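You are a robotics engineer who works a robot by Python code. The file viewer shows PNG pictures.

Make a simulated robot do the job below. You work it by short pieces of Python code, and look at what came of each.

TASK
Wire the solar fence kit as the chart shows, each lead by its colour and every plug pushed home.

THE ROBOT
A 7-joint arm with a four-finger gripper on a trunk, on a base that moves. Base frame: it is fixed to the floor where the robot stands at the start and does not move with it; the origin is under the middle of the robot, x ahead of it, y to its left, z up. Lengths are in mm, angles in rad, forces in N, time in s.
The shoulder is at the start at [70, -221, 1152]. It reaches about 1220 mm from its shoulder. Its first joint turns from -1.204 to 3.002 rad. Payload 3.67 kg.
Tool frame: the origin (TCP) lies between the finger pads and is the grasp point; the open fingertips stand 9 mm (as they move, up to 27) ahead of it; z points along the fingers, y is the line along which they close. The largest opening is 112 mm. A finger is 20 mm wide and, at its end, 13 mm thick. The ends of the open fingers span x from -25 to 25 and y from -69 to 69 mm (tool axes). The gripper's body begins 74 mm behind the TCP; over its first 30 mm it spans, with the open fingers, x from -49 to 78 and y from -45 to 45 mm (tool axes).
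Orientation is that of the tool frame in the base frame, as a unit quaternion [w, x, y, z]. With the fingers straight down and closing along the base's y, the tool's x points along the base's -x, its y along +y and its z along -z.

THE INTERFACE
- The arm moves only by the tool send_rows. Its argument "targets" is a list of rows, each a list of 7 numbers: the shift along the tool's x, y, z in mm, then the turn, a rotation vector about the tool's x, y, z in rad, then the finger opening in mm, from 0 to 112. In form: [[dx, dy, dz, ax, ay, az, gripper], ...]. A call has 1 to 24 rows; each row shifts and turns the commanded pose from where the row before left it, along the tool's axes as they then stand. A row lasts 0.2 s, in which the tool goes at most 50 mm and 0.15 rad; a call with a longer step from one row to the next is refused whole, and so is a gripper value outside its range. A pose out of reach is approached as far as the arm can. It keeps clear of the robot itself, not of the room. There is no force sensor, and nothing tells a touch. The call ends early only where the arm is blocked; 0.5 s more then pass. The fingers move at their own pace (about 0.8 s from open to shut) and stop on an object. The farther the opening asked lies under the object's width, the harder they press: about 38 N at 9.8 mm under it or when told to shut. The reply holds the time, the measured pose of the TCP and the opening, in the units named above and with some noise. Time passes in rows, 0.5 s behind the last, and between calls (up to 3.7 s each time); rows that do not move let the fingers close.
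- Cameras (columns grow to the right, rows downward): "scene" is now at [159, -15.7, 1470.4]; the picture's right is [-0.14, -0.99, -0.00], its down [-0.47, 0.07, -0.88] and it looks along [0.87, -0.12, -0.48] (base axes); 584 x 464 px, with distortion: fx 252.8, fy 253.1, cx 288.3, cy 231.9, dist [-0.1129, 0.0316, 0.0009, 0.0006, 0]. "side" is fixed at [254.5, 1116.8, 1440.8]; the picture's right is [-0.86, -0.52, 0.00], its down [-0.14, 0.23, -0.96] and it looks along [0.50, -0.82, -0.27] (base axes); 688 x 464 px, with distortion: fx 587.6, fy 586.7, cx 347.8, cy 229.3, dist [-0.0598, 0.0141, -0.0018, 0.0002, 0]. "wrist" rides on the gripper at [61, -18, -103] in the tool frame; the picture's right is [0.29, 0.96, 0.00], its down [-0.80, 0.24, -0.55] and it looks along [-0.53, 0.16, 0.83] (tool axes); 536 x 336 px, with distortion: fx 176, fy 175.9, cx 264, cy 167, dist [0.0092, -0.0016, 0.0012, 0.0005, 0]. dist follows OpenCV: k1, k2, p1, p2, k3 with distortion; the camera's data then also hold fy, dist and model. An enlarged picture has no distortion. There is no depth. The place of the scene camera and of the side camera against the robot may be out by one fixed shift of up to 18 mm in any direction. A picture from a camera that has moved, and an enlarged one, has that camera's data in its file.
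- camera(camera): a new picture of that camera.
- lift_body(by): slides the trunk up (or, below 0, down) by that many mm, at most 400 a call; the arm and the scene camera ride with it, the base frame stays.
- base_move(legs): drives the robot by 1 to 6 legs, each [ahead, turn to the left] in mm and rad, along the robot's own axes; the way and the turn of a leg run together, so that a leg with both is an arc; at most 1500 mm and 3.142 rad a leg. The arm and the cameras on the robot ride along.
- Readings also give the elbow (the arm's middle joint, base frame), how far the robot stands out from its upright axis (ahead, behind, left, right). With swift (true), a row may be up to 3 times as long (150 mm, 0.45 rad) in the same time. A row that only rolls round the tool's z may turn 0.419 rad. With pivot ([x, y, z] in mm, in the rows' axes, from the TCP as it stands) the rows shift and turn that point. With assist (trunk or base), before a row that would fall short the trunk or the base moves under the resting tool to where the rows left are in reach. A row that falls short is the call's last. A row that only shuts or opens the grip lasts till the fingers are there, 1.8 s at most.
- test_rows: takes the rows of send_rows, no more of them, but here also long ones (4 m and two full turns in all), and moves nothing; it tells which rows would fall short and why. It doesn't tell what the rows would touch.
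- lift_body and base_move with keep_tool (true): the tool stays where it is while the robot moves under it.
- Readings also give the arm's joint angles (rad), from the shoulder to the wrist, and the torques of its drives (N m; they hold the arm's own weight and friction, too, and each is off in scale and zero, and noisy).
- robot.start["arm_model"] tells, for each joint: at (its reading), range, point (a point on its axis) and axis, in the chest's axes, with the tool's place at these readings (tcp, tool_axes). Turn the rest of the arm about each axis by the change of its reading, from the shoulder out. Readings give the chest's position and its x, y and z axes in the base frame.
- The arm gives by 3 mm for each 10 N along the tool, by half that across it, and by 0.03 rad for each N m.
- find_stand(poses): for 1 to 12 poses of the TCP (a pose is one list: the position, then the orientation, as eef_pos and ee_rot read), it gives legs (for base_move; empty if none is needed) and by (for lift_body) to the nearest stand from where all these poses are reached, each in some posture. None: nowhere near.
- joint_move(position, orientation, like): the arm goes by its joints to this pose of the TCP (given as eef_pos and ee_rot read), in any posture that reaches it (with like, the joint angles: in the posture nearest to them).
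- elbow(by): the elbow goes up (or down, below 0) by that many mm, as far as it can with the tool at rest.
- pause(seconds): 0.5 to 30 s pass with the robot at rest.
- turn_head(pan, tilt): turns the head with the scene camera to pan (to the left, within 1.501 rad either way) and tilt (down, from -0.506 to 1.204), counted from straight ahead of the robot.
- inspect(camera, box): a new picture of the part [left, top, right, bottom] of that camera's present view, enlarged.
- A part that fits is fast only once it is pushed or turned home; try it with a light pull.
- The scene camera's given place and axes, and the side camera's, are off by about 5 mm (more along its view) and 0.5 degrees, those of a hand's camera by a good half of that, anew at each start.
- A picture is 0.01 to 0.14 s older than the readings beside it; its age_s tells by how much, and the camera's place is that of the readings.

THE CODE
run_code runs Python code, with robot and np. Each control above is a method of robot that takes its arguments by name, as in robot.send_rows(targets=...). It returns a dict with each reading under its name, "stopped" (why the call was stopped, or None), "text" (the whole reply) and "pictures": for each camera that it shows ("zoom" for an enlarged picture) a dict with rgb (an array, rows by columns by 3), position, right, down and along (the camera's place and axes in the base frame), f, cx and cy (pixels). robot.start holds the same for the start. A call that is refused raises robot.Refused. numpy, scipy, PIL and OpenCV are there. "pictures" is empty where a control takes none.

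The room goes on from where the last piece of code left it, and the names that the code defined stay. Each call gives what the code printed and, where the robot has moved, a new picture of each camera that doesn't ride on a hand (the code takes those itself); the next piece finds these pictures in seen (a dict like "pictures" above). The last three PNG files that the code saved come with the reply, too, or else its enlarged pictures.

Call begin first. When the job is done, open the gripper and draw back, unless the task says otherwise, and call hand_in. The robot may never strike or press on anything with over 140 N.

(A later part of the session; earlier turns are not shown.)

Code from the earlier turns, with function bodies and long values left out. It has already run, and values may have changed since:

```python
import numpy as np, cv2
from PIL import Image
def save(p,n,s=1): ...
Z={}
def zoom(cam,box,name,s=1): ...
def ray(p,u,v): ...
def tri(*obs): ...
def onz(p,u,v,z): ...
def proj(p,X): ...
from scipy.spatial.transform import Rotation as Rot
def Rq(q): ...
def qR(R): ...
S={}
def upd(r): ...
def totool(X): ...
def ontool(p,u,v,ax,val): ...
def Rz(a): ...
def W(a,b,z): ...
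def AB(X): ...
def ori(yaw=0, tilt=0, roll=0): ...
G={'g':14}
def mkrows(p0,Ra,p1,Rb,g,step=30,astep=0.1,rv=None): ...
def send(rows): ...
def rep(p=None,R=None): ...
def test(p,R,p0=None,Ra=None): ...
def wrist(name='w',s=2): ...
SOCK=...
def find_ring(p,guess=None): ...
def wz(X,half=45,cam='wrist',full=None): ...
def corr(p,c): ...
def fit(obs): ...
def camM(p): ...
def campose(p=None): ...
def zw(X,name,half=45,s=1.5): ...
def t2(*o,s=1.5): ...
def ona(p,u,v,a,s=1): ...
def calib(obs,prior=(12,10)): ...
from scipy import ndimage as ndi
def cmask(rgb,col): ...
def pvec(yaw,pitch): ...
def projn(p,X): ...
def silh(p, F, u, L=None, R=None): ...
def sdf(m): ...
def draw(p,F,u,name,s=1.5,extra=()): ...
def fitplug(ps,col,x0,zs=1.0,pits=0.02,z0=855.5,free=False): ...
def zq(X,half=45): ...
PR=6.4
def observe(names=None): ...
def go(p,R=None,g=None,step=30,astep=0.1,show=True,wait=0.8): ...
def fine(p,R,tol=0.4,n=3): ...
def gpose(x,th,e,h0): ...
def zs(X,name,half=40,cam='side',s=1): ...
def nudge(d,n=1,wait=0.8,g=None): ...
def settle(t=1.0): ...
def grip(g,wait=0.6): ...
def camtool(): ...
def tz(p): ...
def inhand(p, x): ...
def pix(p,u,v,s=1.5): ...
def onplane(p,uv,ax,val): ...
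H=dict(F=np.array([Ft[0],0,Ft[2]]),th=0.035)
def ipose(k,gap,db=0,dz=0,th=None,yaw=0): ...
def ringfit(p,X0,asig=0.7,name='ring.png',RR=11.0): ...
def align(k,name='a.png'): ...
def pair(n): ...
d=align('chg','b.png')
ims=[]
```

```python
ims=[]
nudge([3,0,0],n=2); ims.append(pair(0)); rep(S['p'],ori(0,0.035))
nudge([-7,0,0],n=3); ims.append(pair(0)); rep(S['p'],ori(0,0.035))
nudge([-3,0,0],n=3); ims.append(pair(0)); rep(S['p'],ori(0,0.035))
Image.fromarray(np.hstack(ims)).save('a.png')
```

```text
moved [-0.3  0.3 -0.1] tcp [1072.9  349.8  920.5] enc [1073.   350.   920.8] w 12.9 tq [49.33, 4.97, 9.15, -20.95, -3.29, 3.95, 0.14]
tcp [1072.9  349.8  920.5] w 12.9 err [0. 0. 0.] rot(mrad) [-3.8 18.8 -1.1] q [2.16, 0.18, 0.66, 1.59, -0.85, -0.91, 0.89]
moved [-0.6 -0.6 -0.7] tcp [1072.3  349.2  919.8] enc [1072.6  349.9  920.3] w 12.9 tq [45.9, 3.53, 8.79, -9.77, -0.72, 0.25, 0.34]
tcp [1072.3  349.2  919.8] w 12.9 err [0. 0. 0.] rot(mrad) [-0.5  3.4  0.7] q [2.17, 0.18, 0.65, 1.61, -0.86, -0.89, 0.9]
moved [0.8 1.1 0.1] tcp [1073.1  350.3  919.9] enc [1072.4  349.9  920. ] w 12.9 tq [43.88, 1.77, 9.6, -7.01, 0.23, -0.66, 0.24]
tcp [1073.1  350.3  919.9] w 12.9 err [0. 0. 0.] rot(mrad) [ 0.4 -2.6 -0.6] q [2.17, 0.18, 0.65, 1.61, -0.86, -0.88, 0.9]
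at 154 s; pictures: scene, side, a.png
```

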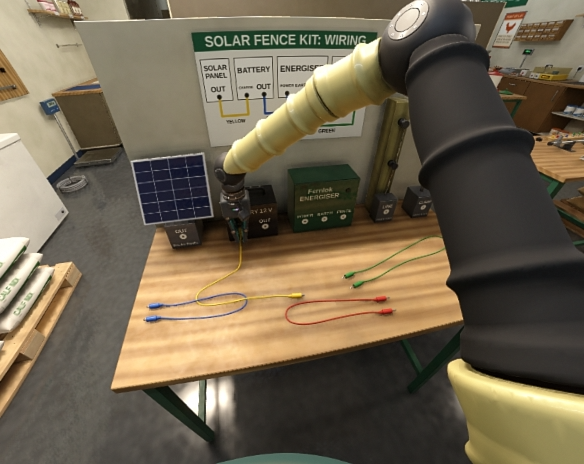

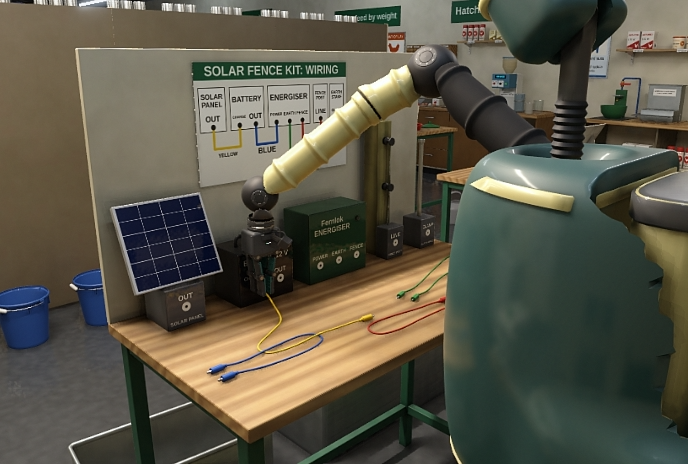

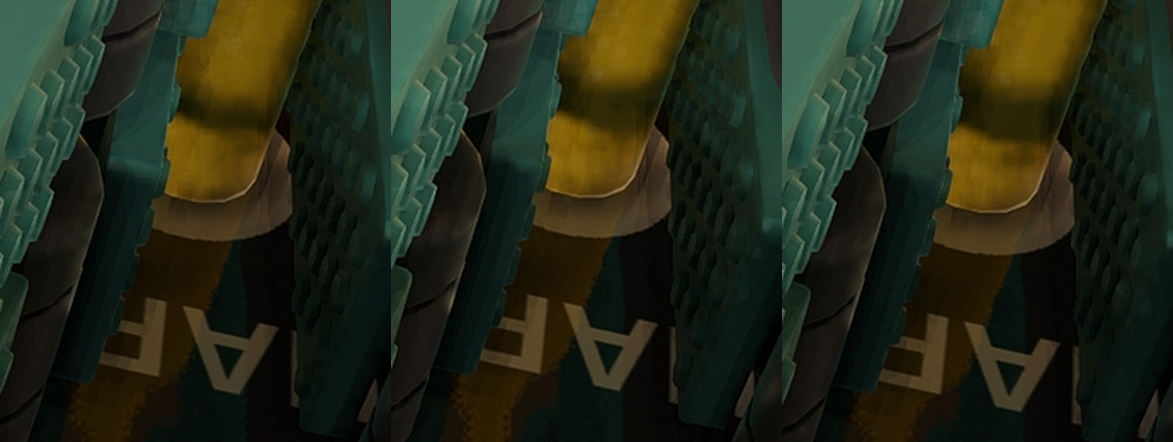

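```python
nudge([2.5,0,0]); grip(30)
nudge([-4,0,20],n=2); nudge([-30,0,60],n=3)
go(W(980,250,1060),ori(0,0.035))
zs(SOCK['chg']+W(-15,0,0),'a',half=40)
zs(W(930,400,860),'b',half=110,cam='scene',s=1.5)
```

```text
moved [-0.1 -0.8  0.4] tcp [1073.   349.5  920.3] enc [1072.4  349.9  920.2] w 12.9 tq [44.67, 3.32, 8.57, -9.75, -0.56, 0.03, 0.3]
w 29.6
moved [-4.1  0.7 19.9] tcp [1069.5  349.8  938.7] enc [1068.4  349.8  938.6] w 29.6 tq [46.27, 2.92, 10.31, -10.84, -0.51, 0.14, 0.33]
moved [-31.1  -1.8  58.8] tcp [1038.4  348.   997.5] enc [1038.1  347.9  997.1] w 29.6 tq [43.91, 2.32, 10.43, -10.94, -0.55, 0.22, 0.24]
tcp [ 980.5  250.6 1060.9] w 29.6 err [0.5 0.6 0.9] rot(mrad) [3.2 1.1 2.2] q [2.47, 0.41, 0.64, 1.89, -0.84, -0.99, 0.88]
at 162 s; pictures: scene, side, a.png, b.png
```

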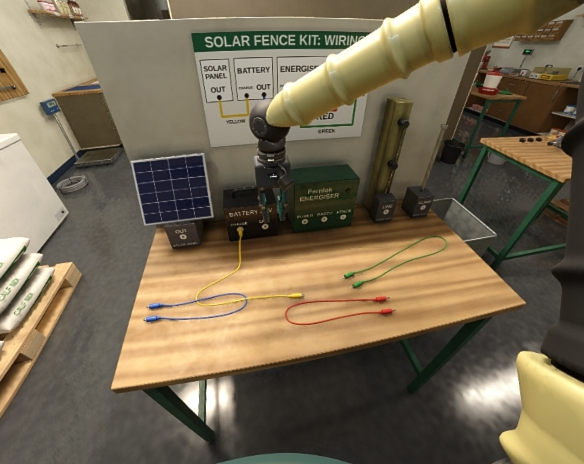

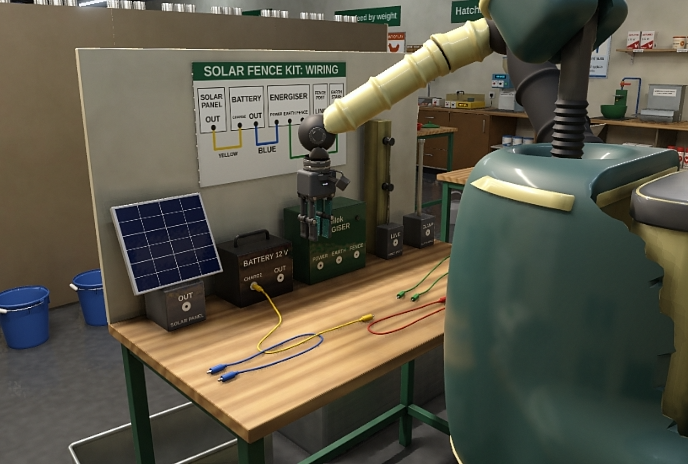

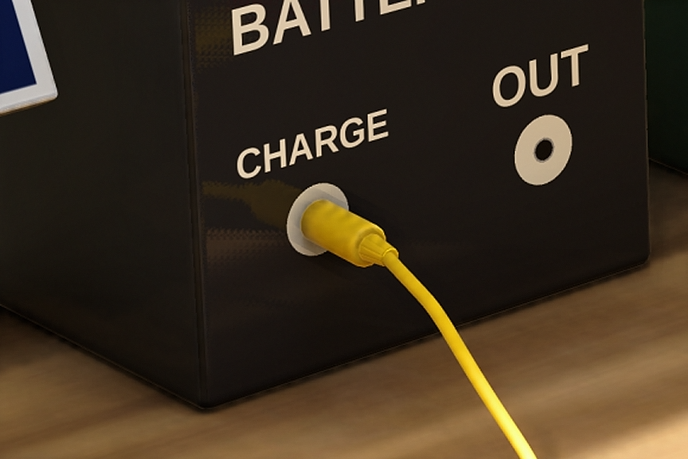

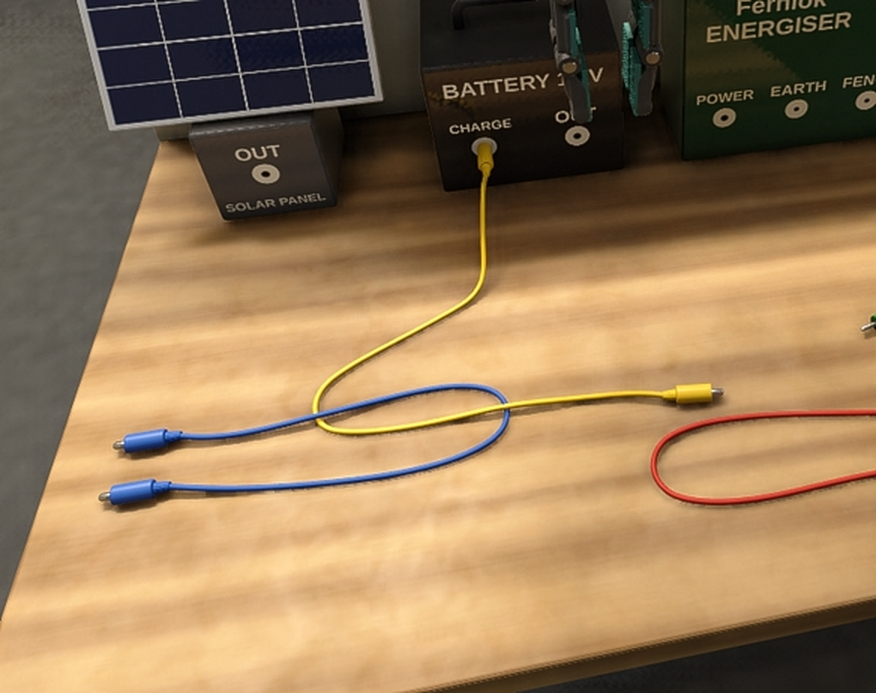

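```python
ZT=850.4; ZP=856.6
def gpose(x,th,e,h0):
    u=pvec(x[3],0); P=W(*x[:3])-u*(e+25*np.cos(th)+26*np.sin(th)); P[2]=ZT+h0+25*np.sin(th)+27*np.cos(th)
    return P,ori(x[3],th)
def pc(x): return W(*x[:3])-12*pvec(x[3],0)
def hover(x,col,th,e,g1=50,g2=28):
    x=np.array(x,float)
    P,R=gpose(x,th,e,45); go(P,R,g=g1)
    x=fitplug([zq(pc(x))],col,x[[0,1,3]],z0=ZP,zs=0.2)
    P,R=gpose(x,th,e,16); go(P,R,g=g2)
    p=zq(pc(x)); x=fitplug([p],col,x[[0,1,3]],z0=ZP,zs=0.2); print('in tool',inhand(p,x)[0])
    return x
p=Z['b']
f=AB(onz(p,*pix(0,123,445),ZP)); r_=AB(onz(p,*pix(0,165,438),ZP)); print(f,r_)
go(W(900,480,1000),ori(0.8,0.035),g=60,step=40)
go(W(880,570,950),ori(1.57,0.035),step=40)
p=zq(W(880,610,ZP),half=70); save(p,'a.png',1.5); Z['a']=p
```

```text
[878.8 640.2 856.6] [879.  611.7 856.6]
tcp [900.6 480.1 998.9] w 59.6 err [ 0.6  0.1 -1.1] rot(mrad) [ 3.  -5.3 -1.7] q [2.29, 0.14, 0.92, 1.89, -0.94, -0.93, 0.52]
tcp [879.2 569.4 950.7] w 59.6 err [-0.8 -0.6  0.7] rot(mrad) [-7.6  5.6 -3.5] q [2.1, 0.04, 1.06, 1.79, -1.07, -1.01, -0.1]
at 168 s; pictures: scene, side, a.png
```

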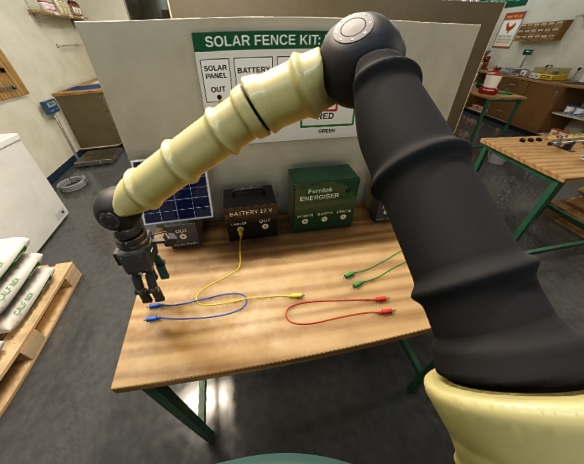

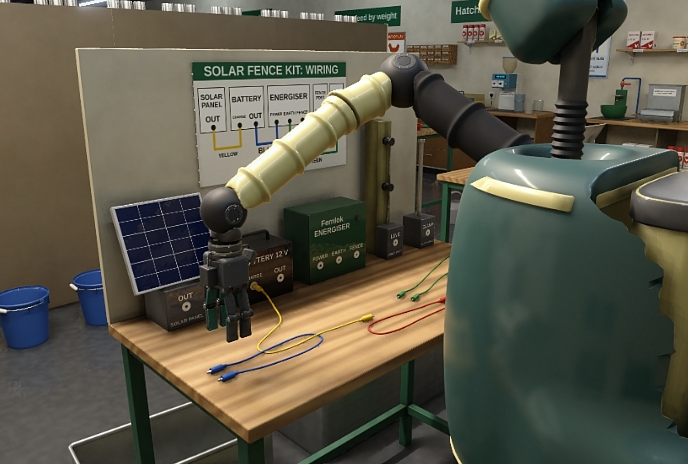

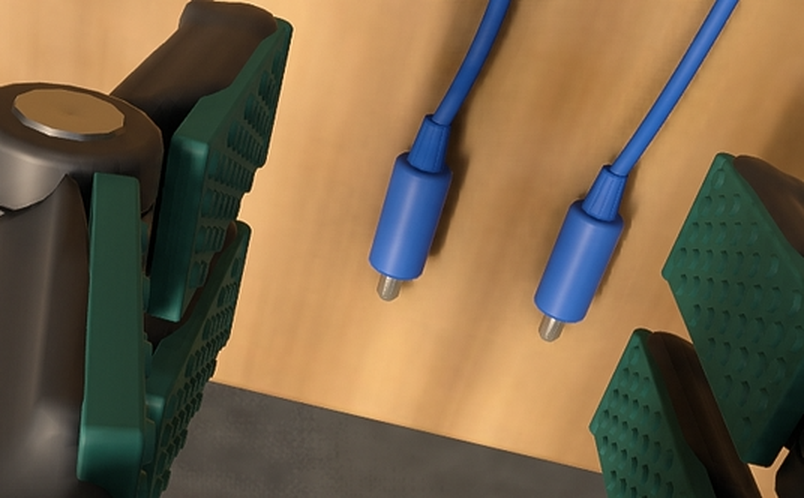

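```python
def guess(p,front,rear,s=1.5):
    f=AB(onz(p,*pix(0,*front,s),ZP)); r=AB(onz(p,*pix(0,*rear,s),ZP)); return [f[0],f[1],ZP,np.arctan2(*(f-r)[[1,0]]),0]
g=guess(Z['a'],(396,262),(437,120)); print(g)
x=fitplug([Z['a']],'b',np.array(g)[[0,1,3]],z0=ZP,zs=0.2)
TH,E=0.075,15
x=hover(x,'b',TH,E)
```

```text
[np.float64(880.788386444057), np.float64(613.252147537451), 856.6, np.float64(1.5790157749038098), 0]
plug front [880.8 613.9 856.6] yaw 1.573 pitch 0.000 [] median res 0.21
tcp [880.6 572.5 924.2] w 49.5 err [-0.3  0.5 -0. ] rot(mrad) [ 4.9 -3.   4.1] q [2.08, 0.04, 1.03, 1.81, -1.11, -0.92, -0.08]
plug front [880.9 614.5 856.6] yaw 1.574 pitch 0.000 [] median res 0.18
tcp [882.4 572.3 896.3] w 27.7 err [ 1.3 -0.4  1.1] rot(mrad) [-3.8 -2.8  2.3] q [2.04, 0.02, 1.0, 1.8, -1.15, -0.91, -0.07]
plug front [881.9 614.2 856.6] yaw 1.573 pitch -0.000 [] median res 0.20
in tool [-39.1   1.1  42.6]
at 172 s; pictures: scene, side, fit.png
```

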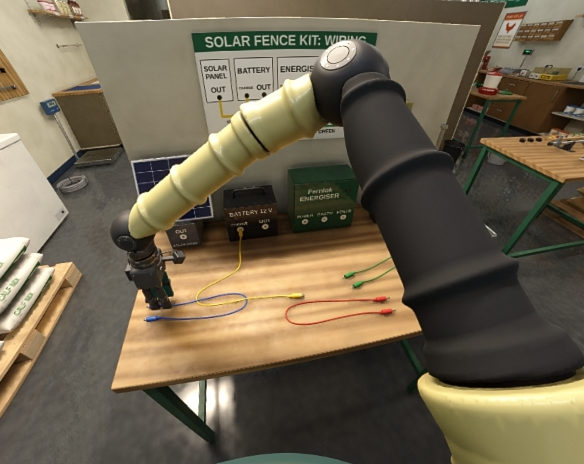

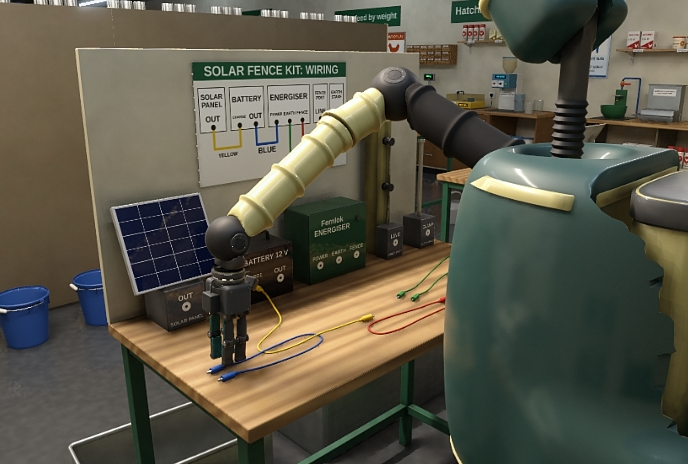

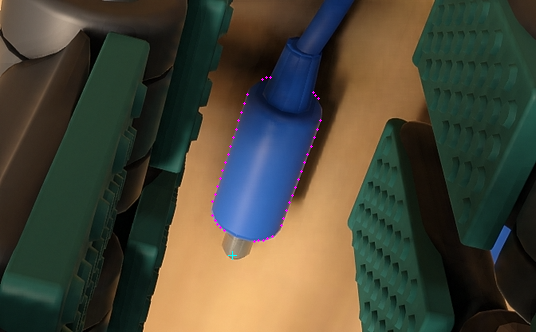

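```python
def descend(x,col,th,e):
    P,R=gpose(x,th,e,4); P=P-R[:,1]*1.0
    go(P,R,g=26,step=8)
    z0=S['p'][2]; nudge([0,0,-6.5],n=3); press=6.5-(z0-S['p'][2]); print('press %.1f'%press,'bench z %.1f'%(S['p'][2]-25*np.sin(th)-27*np.cos(th)))
    if press>1.5: nudge([0,0,press-1.0])
    p=zq(pc(x)); x=fitplug([p],col,x[[0,1,3]],z0=ZP,zs=0.2); print('in tool',inhand(p,x)[0],inhand(p,x)[1]*100)
    return x
def close_lift():
    grip(18); grip(0); nudge([0,0,25],n=3)
    zw(S['p']+S['R']@np.array([-35,0,21]),'a')
    zs(S['p']+S['R']@np.array([-20,0,15]),'b',half=40)
x=descend(x,'b',TH,E)
close_lift()
```

```text
tcp [883.4 571.8 882.2] w 26.1 err [ 0.4 -0.5 -1. ] rot(mrad) [-2.7  7.5 -5.7] q [2.03, 0.02, 0.99, 1.79, -1.15, -0.89, -0.06]
moved [-1.   0.3 -3.1] tcp [882.4 572.2 879.1] enc [881.6 572.1 879. ] w 26.1 tq [38.37, 6.95, 10.45, -5.65, -0.49, 0.18, 0.22]
press 3.4 bench z 850.3
moved [-0.1 -0.1  0.2] tcp [882.3 572.1 879.3] enc [881.5 572.  879.2] w 26.1 tq [40.47, 8.39, 12.5, -6.75, -0.57, 0.16, 0.31]
plug front [881.3 613.9 856.6] yaw 1.572 pitch -0.000 [] median res 0.18
in tool [-39.9   1.9  25.7] [-99.7   0.7   7.2]
w 17.4
w 12.8
moved [-0.3 -0.2 25. ] tcp [882.5 572.3 903.2] enc [882.2 571.7 903.8] w 12.8 tq [41.55, 8.22, 13.17, -7.39, -0.53, 0.33, 0.28]
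at 181 s; pictures: scene, side, fit.png, a.png, b.png
```

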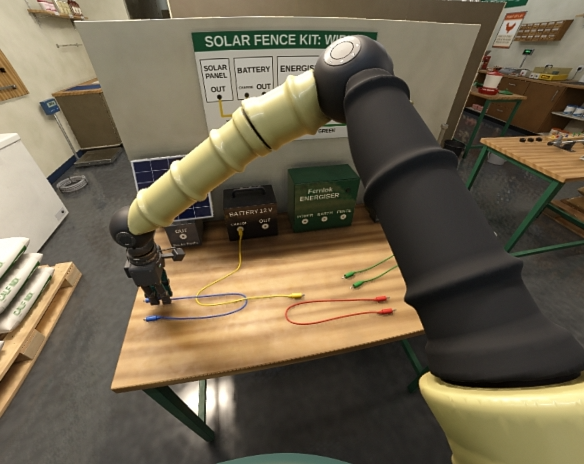

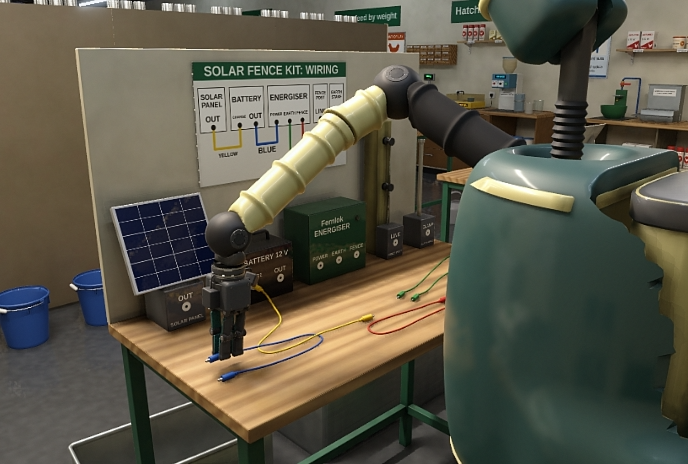

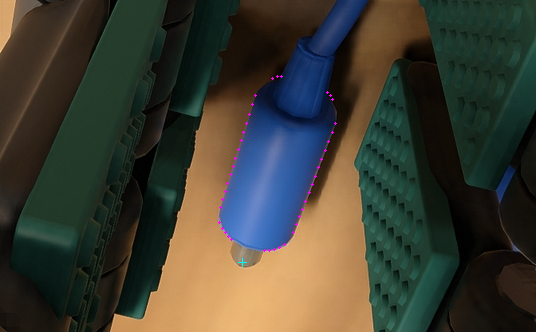

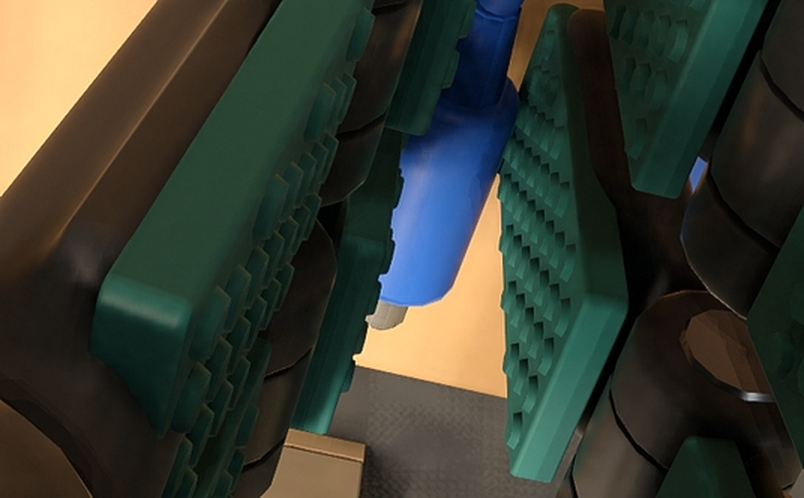

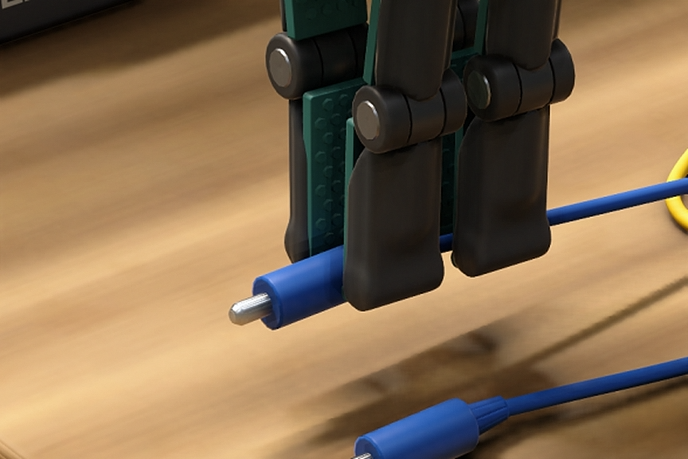

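```python
H=dict(th=0.10); H['B']=onplane(tz(Z['a']),pix(0,384,313),2,25.3); H['F']=H['B']+6.8*np.array([0.997,0,-0.072]); print(H)
go(W(890,530,980),ori(1.4,TH),step=20)
go(W(920,390,1000),ori(0.8,TH),step=20)
go(W(960,275,970),ori(0.1,H['th']),step=20)
P,R=ipose('bout',25); go(P,R,step=15)
d=align('bout')
zs(W(930,400,860),'b',half=130,s=1.3)
```

```text
{'th': 0.1, 'B': array([-47.2,   0.9,  25.3]), 'F': array([-40.4,   0.9,  24.8])}
tcp [890.9 530.4 979.6] w 12.8 err [ 0.9  0.4 -0.4] rot(mrad) [3.8 4.4 4.6] q [2.16, 0.13, 1.04, 1.85, -1.05, -0.97, 0.02]
tcp [ 919.2  389.1 1000.9] w 12.8 err [-0.8 -0.9  0.9] rot(mrad) [-6.2 -1.7  0.5] q [2.31, 0.3, 0.85, 1.98, -1.02, -0.91, 0.45]
tcp [960.2 275.8 969.7] w 12.8 err [ 0.2  0.8 -0.3] rot(mrad) [ 0.3 -2.8 -0.3] q [2.39, 0.35, 0.6, 2.0, -1.03, -0.78, 0.98]
tcp [1038.6  264.9  918.9] w 12.8 err [-1.4 -0.3 -0.4] rot(mrad) [ 0.6 -0.4 -1.1] q [2.25, 0.31, 0.58, 1.8, -1.02, -0.78, 0.97]
socket-ball [18.9 -0.2  0.9]  tip gap 16.2 ring vs map [-0.8  0.1  0.6] 74 res 0.03
at 191 s; pictures: scene, side, a.png, b.png
```

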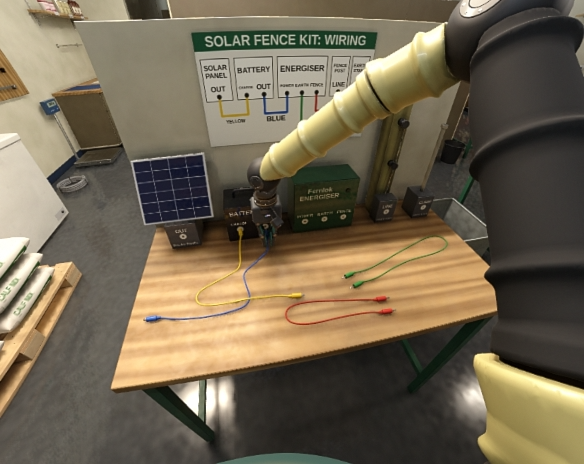

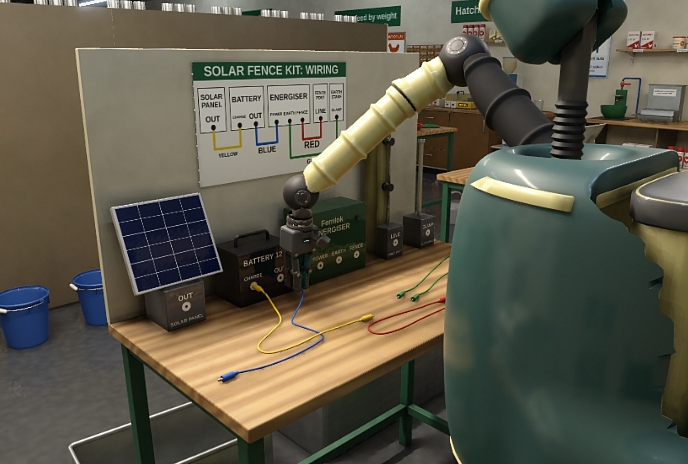

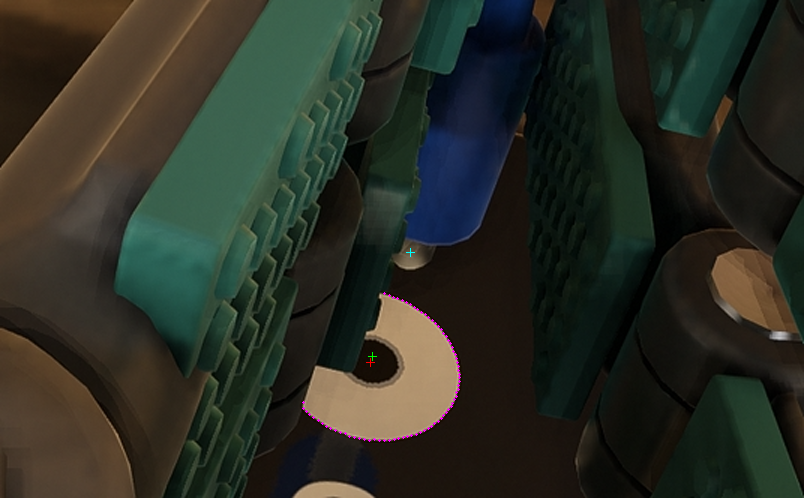

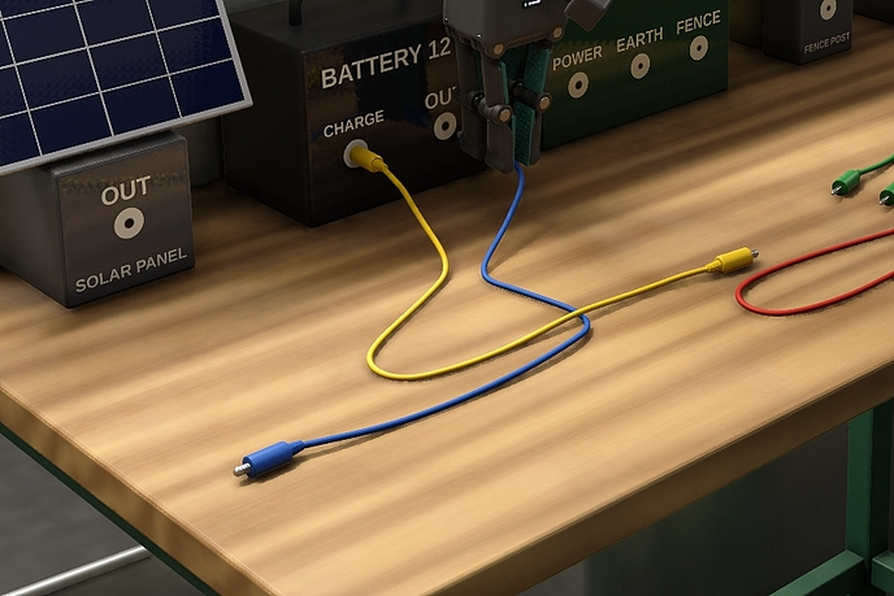

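```python
AM=robot.start['arm_model']
def jac(r):
    q=np.array(r['joint angles'])-AM['at']; Rm=np.eye(3);t=np.zeros(3);pts=[];axs=[]
    for i in range(7):
        p=Rm@AM['point'][i]+t;a=Rm@AM['axis'][i];pts.append(p);axs.append(a)
        Q=Rot.from_rotvec(a/np.linalg.norm(a)*q[i]).as_matrix();Rm=Q@Rm;t=Q@(t-p)+p
    tip=Rm@(np.array(AM['tcp'])+np.array(AM['tool_axes']).T@H['F'])+t; C=np.array(r['chest axes']).T
    return np.array([AB(C@np.cross(a,tip-p)) for a,p in zip(axs,pts)])/1000
def tare(): G['tq']=np.array(S['r']['joint torques'])
def force():
    w=np.array([1,1,1.3,1.5,7,7,7])[:,None]; J=jac(S['r']); return np.linalg.lstsq(J*w,(np.array(S['r']['joint torques'])-G['tq'])*w[:,0],rcond=None)[0]
def steps(k,ss,name='a.png'):
    ims=[]
    for s in ss:
        dd=S['R'].T@W(s,0,0)/2; ok=send([[*map(float,dd),0,0,0,G['g']]]*2); settle(0.8)
        F=force(); gap=AB(SOCK[k]-S['p']-S['R']@H['F']); tilt=np.arcsin(AB(S['R'][:,2])[0])
        print('step',s,'socket-front',gap,'push',F,'tilt %.3f'%tilt,'w',S['w']); ims.append(pair(0))
        if not ok or F[0]>22: break
    Image.fromarray(np.hstack(ims[-4:])).save(name)
nudge([11.5,d[1],d[2]],n=3); d=align('bout','b.png'); tare()
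if abs(d[1])>0.5 or abs(d[2])>0.7: nudge([0,d[1],d[2]]); d=align('bout','b.png'); tare()
steps('bout',[4,3,3])
```

```text
moved [12.2 -2.3  0.5] tcp [1050.8  262.7  919.3] enc [1050.5  263.3  919. ] w 12.8 tq [44.08, -0.9, 10.42, -9.51, -0.62, 0.25, 0.25]
socket-ball [7.  0.8 0.4]  tip gap 4.3 ring vs map [-0.1 -2.6  1. ] 61 res 0.03
moved [-0.9  1.7  1.6] tcp [1049.9  264.3  920.9] enc [1050.2  264.9  920.7] w 12.8 tq [44.25, -0.59, 10.21, -9.46, -0.55, 0.26, 0.26]
socket-ball [ 8.2  0.1 -0.8]  tip gap 5.5 ring vs map [-0.3 -1.4  1.3] 58 res 0.04
step 4 socket-front [11.2 -0.3 -0.6] push [-0.1 -0.   0.3] tilt 0.101 w 12.8
step 3 socket-front [ 8.   0.7 -1.4] push [ 2.3  0.8 -0.4] tilt 0.101 w 12.8
step 3 socket-front [ 7.  -0.4 -1. ] push [ 5.2  1.3 -0.6] tilt 0.099 w 12.8
at 199 s; pictures: scene, side, b.png, a.png
```

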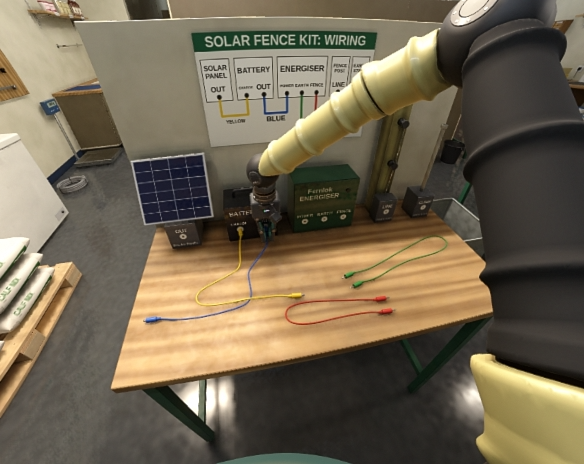

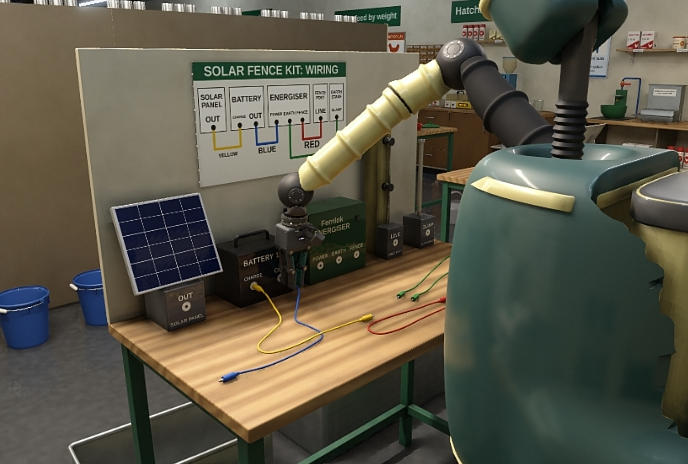

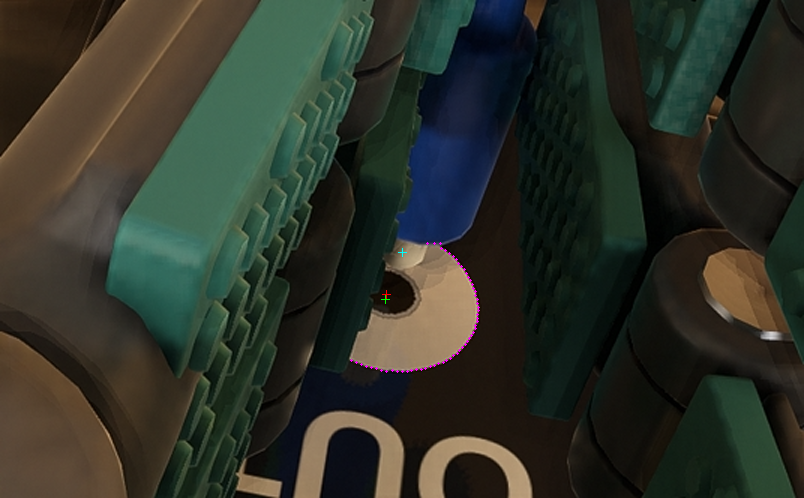

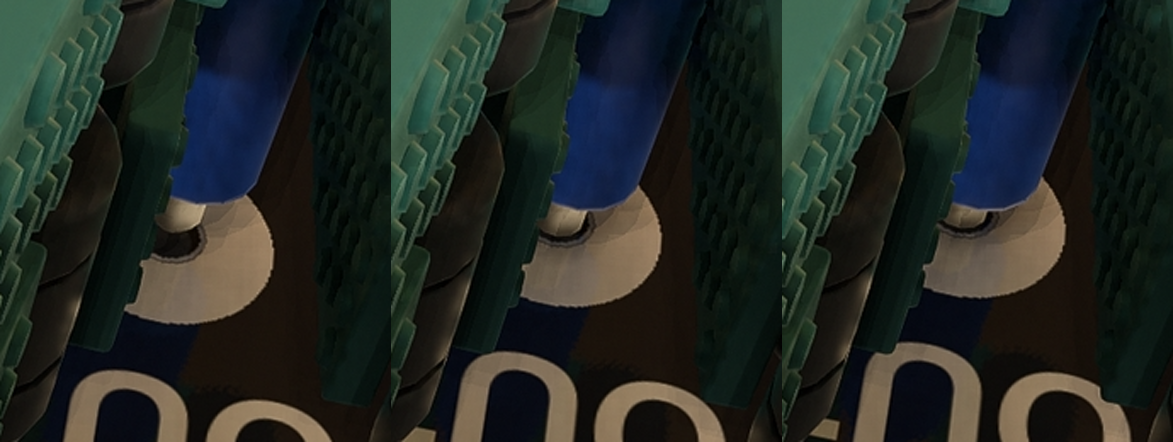

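```python
steps('bout',[3,3,3,2])
```

```text
step 3 socket-front [ 4.9  0.2 -2. ] push [ 8.7  1.1 -0.8] tilt 0.097 w 12.8
step 3 socket-front [ 1.4  0.1 -1.5] push [ 8.8  0.6 -0.3] tilt 0.096 w 12.8
step 3 socket-front [ 1.   0.4 -2. ] push [11.9  0.6 -1. ] tilt 0.092 w 12.8
step 2 socket-front [ 0.4  0.5 -1.3] push [19.1  2.9 -2.6] tilt 0.086 w 12.8
at 205 s; pictures: scene, side, a.png
```

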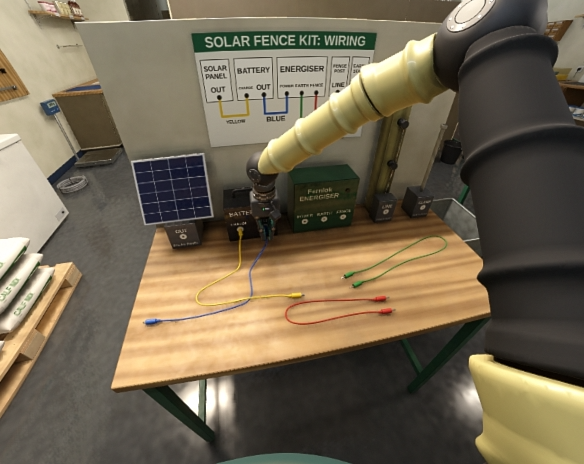

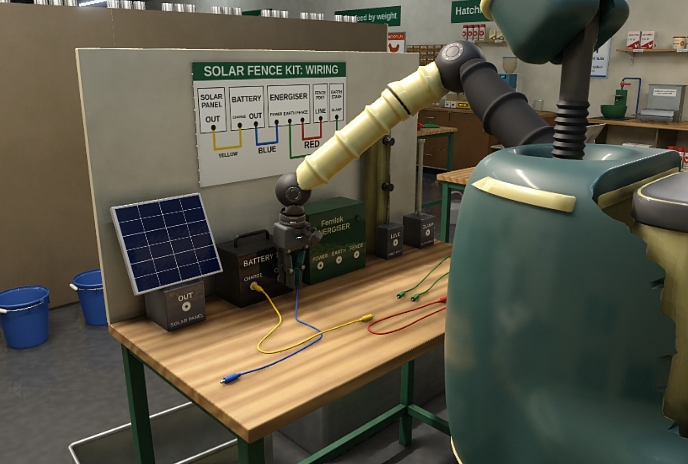

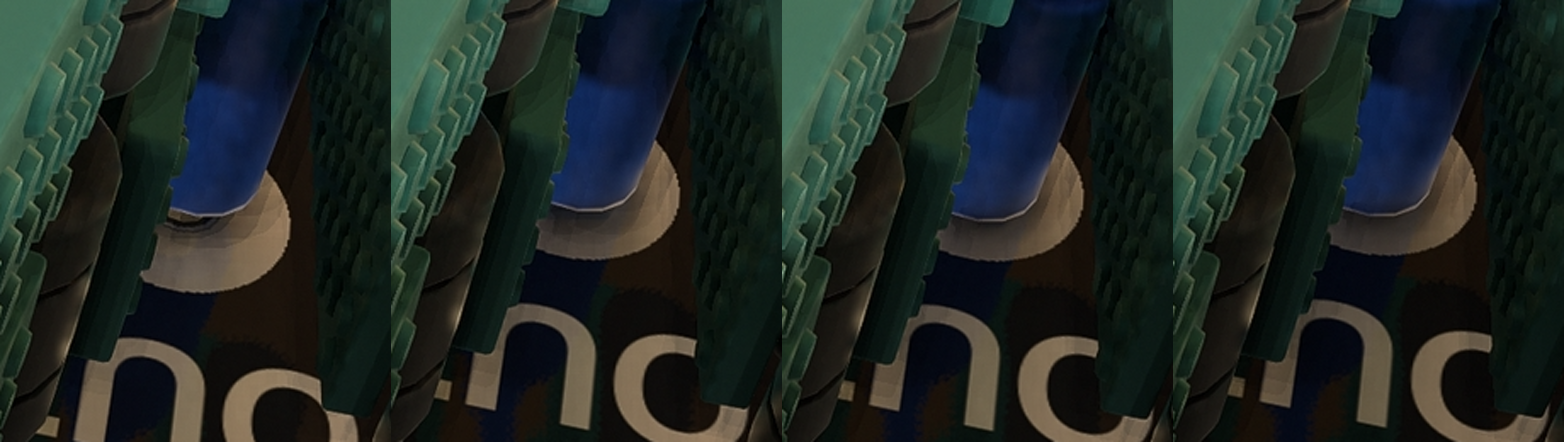

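```python
steps('bout',[-7,-3,2.5],'c.png')
def release(k):
    grip(30); nudge([-4,0,20],n=2); nudge([-40,0,70],n=4)
release('bout')
go(W(930,230,1020),ori(-0.6,0.035),g=50)
zs(SOCK['bout']+W(-15,30,0),'a',half=40)
```

```text
step -7 socket-front [ 0.3  0.9 -1.7] push [ 2.9  2.4 -1.5] tilt 0.098 w 12.8
step -3 socket-front [ 1.3  0.7 -1.4] push [-8.  -0.1  1.1] tilt 0.103 w 12.8
step 2.5 socket-front [ 0.5  0.8 -1.1] push [-2.6 -0.3  0.1] tilt 0.101 w 12.8
w 29.6
moved [-3.9 -0.4 20.3] tcp [1060.3  265.5  940.5] enc [1060.3  265.5  939.7] w 29.6 tq [44.12, -1.02, 10.47, -10.12, -0.6, 0.24, 0.29]
moved [-41.3   0.   69.5] tcp [1019.   265.5 1010. ] enc [1018.5  265.8 1009.6] w 29.6 tq [39.95, -1.88, 10.48, -10.9, -0.5, 0.22, 0.21]
tcp [ 931.1  229.7 1020.2] w 49.7 err [ 1.1 -0.3  0.2] rot(mrad) [-2.5  0.7 -0.2] q [2.55, 0.34, 0.49, 2.03, -0.8, -0.83, 1.47]
at 217 s; pictures: scene, side, c.png, a.png
```

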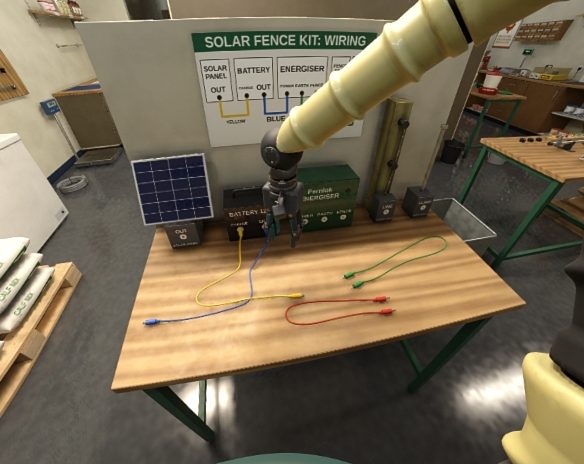

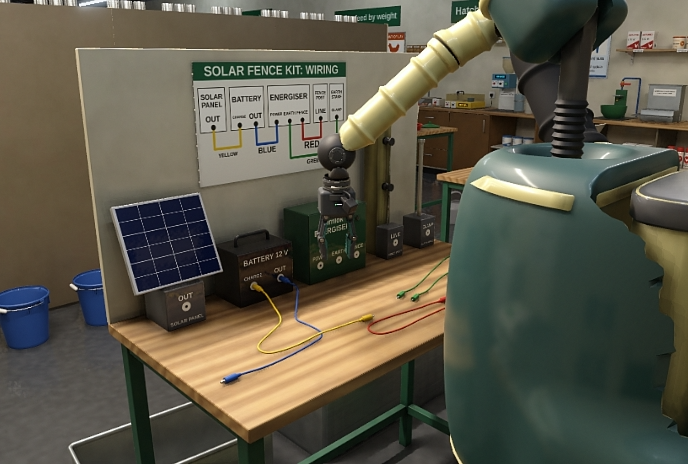

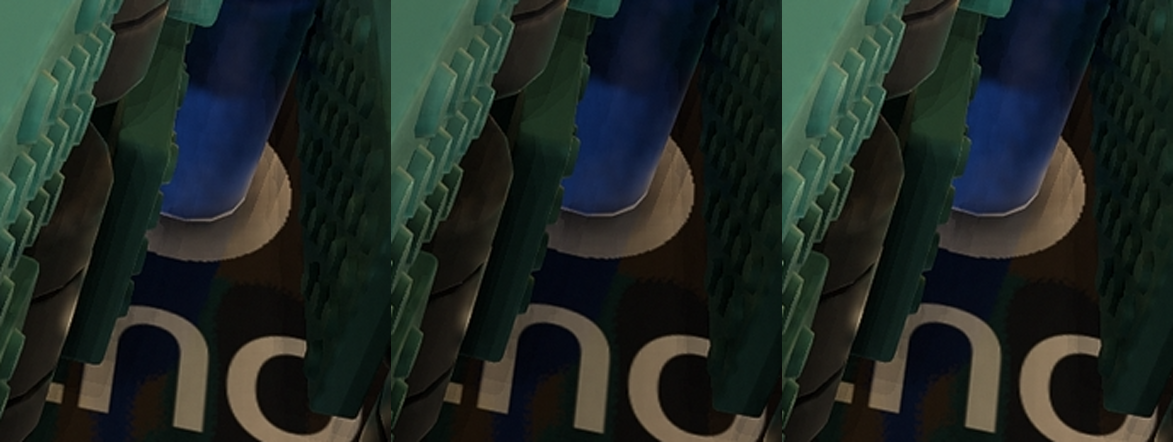

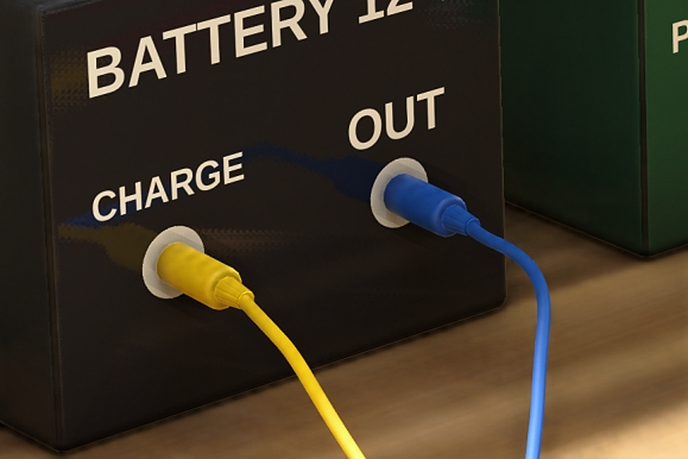

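```python
go(W(848,245,950),ori(-1.65,TH),g=60,step=30)
p=zq(W(842,210,ZP),half=70); save(p,'a.png',1.5); Z['a']=p
def autoguess(p,col,near):
    m=cmask(p['rgb'],col); dist=(near-p['position'])@p['along']; rpx=PR*p['f']/dist
    dt=ndi.distance_transform_edt(m); core=dt>0.72*rpx; lab,n=ndi.label(core); c=projn(p,near); best=None
    for i in range(1,n+1):
        vv,uu=np.nonzero(lab==i)
        if len(vv)<30: continue
        dd=np.hypot(uu.mean()-c[0],vv.mean()-c[1])
        if best is None or dd<best[0]: best=(dd,uu,vv)
    Q=np.array([AB(onz(p,u,v,ZP)) for u,v in zip(best[1][::3],best[2][::3])])[:,:2]; mu=Q.mean(0); ax=np.linalg.svd(Q-mu,full_matrices=False)[2][0]
    if ax@AB(-S['R'][:,0])[:2]<0: ax=-ax
    return np.array([*(mu+13*ax),np.arctan2(ax[1],ax[0])])
x=fitplug([p],'y',autoguess(p,'y',W(842,210,ZP)),z0=ZP,zs=0.2)
```

```text
tcp [847.1 245.5 949.6] w 59.7 err [-0.9  0.5 -0.4] rot(mrad) [-0.5  1.1 -5.1] q [2.62, 0.02, 0.3, 2.21, -0.49, -0.51, 2.36]
plug front [842.4 202.3 856.6] yaw -1.694 pitch -0.000 [] median res 0.11
at 220 s; pictures: scene, side, a.png, fit.png
```

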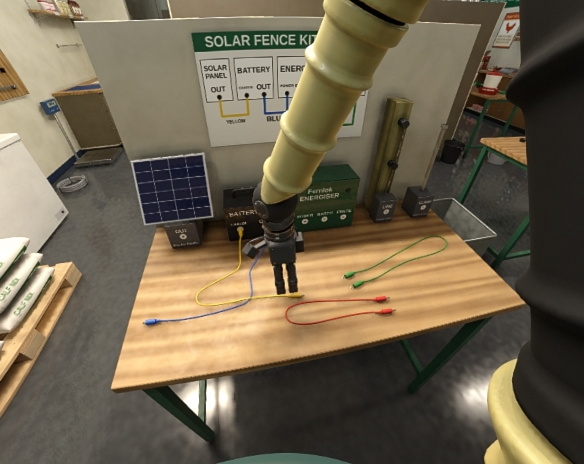

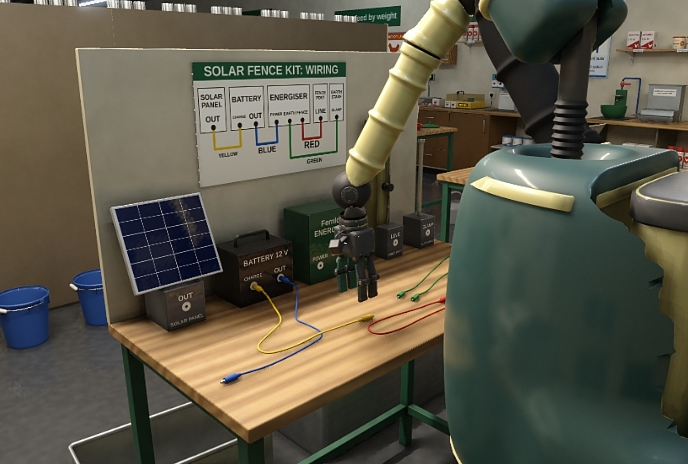

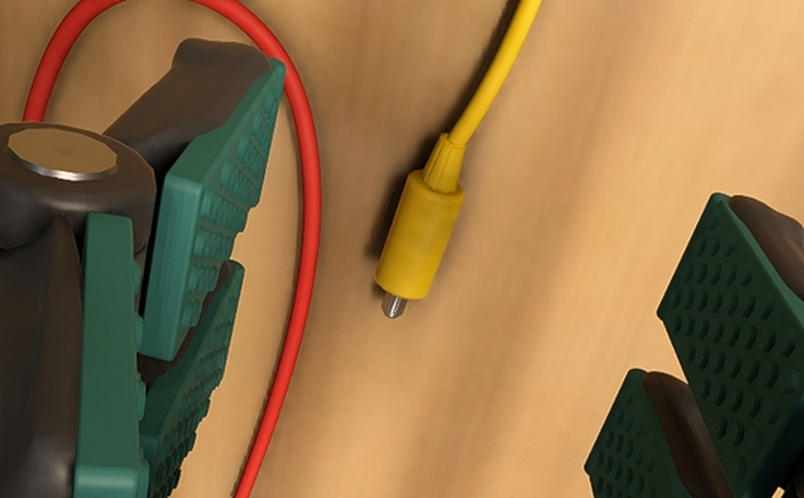

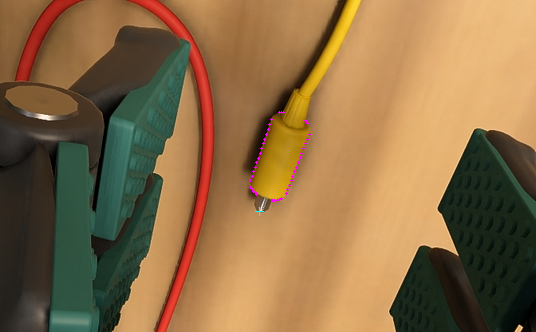

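```python
u=pvec(x[3],0); lat=np.cross([0,0,1],u)
for uv in [(310,230),(303,130),(298,330),(285,70)]:
    Q=onz(Z['a'],*pix(0,*uv),ZT+2.3)-W(*x[:3]); print('red: along %.1f lateral %.1f'%(Q@u,Q@lat))
E=14
x=hover(x,'y',TH,E,g2=24)
```

```text
red: along -3.9 lateral -22.8
red: along -26.1 lateral -29.9
red: along 23.1 lateral -19.0
red: along -37.2 lateral -36.3
tcp [847.1 243.5 925.2] w 49.8 err [-0.4  0.6  1. ] rot(mrad) [0.1 0.  1.8] q [2.58, -0.01, 0.28, 2.21, -0.48, -0.46, 2.39]
plug front [842.4 203.3 856.6] yaw -1.695 pitch -0.000 [] median res 0.17
tcp [847.8 243.4 896. ] w 23.6 err [ 0.3 -0.5  0.8] rot(mrad) [ 0.1 -0.2  2.1] q [2.53, -0.05, 0.26, 2.21, -0.48, -0.4, 2.39]
plug front [843.3 202.9 856.6] yaw -1.693 pitch -0.000 [] median res 0.14
in tool [-37.9   0.6  42.1]
at 224 s; pictures: scene, side, fit.png
```

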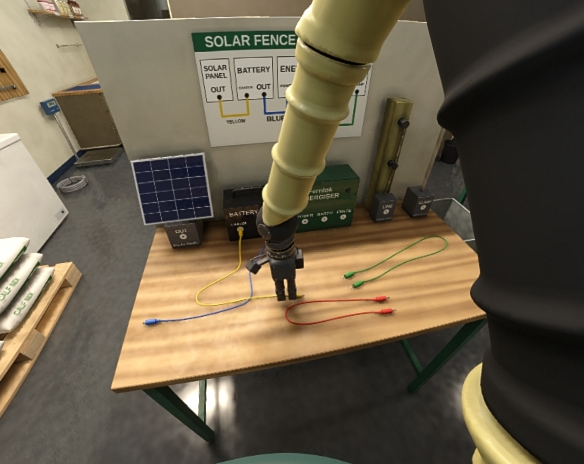

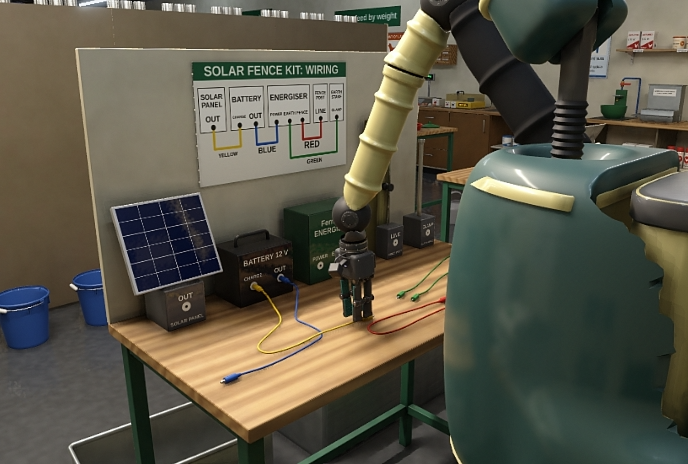

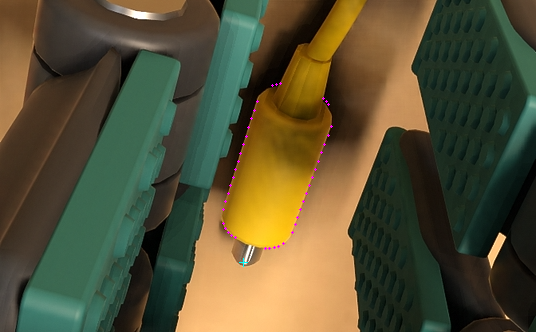

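```python
def descend(x,col,th,e,g=26):
    P,R=gpose(x,th,e,4); P=P-R[:,1]*1.0
    if g!=G['g']: grip(g)
    go(P,R,g=g,step=8)
    z0=S['p'][2]; nudge([0,0,-6.5],n=3); press=6.5-(z0-S['p'][2]); print('press %.1f'%press,'bench z %.1f'%(S['p'][2]-25*np.sin(th)-27*np.cos(th)))
    if press>1.5: nudge([0,0,press-1.0])
    p=zq(pc(x)); x=fitplug([p],col,x[[0,1,3]],z0=ZP,zs=0.2); print('in tool',inhand(p,x)[0],inhand(p,x)[1]*100)
    return x
x=descend(x,'y',TH,E,g=20)
zs(S['p']+S['R']@np.array([-20,0,15]),'b',half=40,cam='scene')
```

```text
w 19.7
tcp [847.4 244.4 883. ] w 19.7 err [ 0.1  0.9 -0.2] rot(mrad) [ 0.8  0.8 -0.6] q [2.51, -0.06, 0.25, 2.21, -0.5, -0.37, 2.41]
moved [-0.4  1.  -4.2] tcp [846.9 245.4 878.8] enc [846.2 244.7 878.7] w 19.7 tq [31.01, 5.57, 0.82, -5.07, -0.37, -0.02, 0.26]
press 2.3 bench z 850.0
moved [-0.2  0.1 -0. ] tcp [846.7 245.5 878.8] enc [846.  244.7 878.7] w 19.7 tq [31.32, 5.39, 1.05, -5.72, -0.37, -0.27, 0.23]
plug front [843.7 205.1 856.6] yaw -1.684 pitch -0.001 [] median res 0.14
in tool [-39.6   1.3  25.1] [-99.7   1.    7.2]
at 230 s; pictures: scene, side, fit.png, b.png
```

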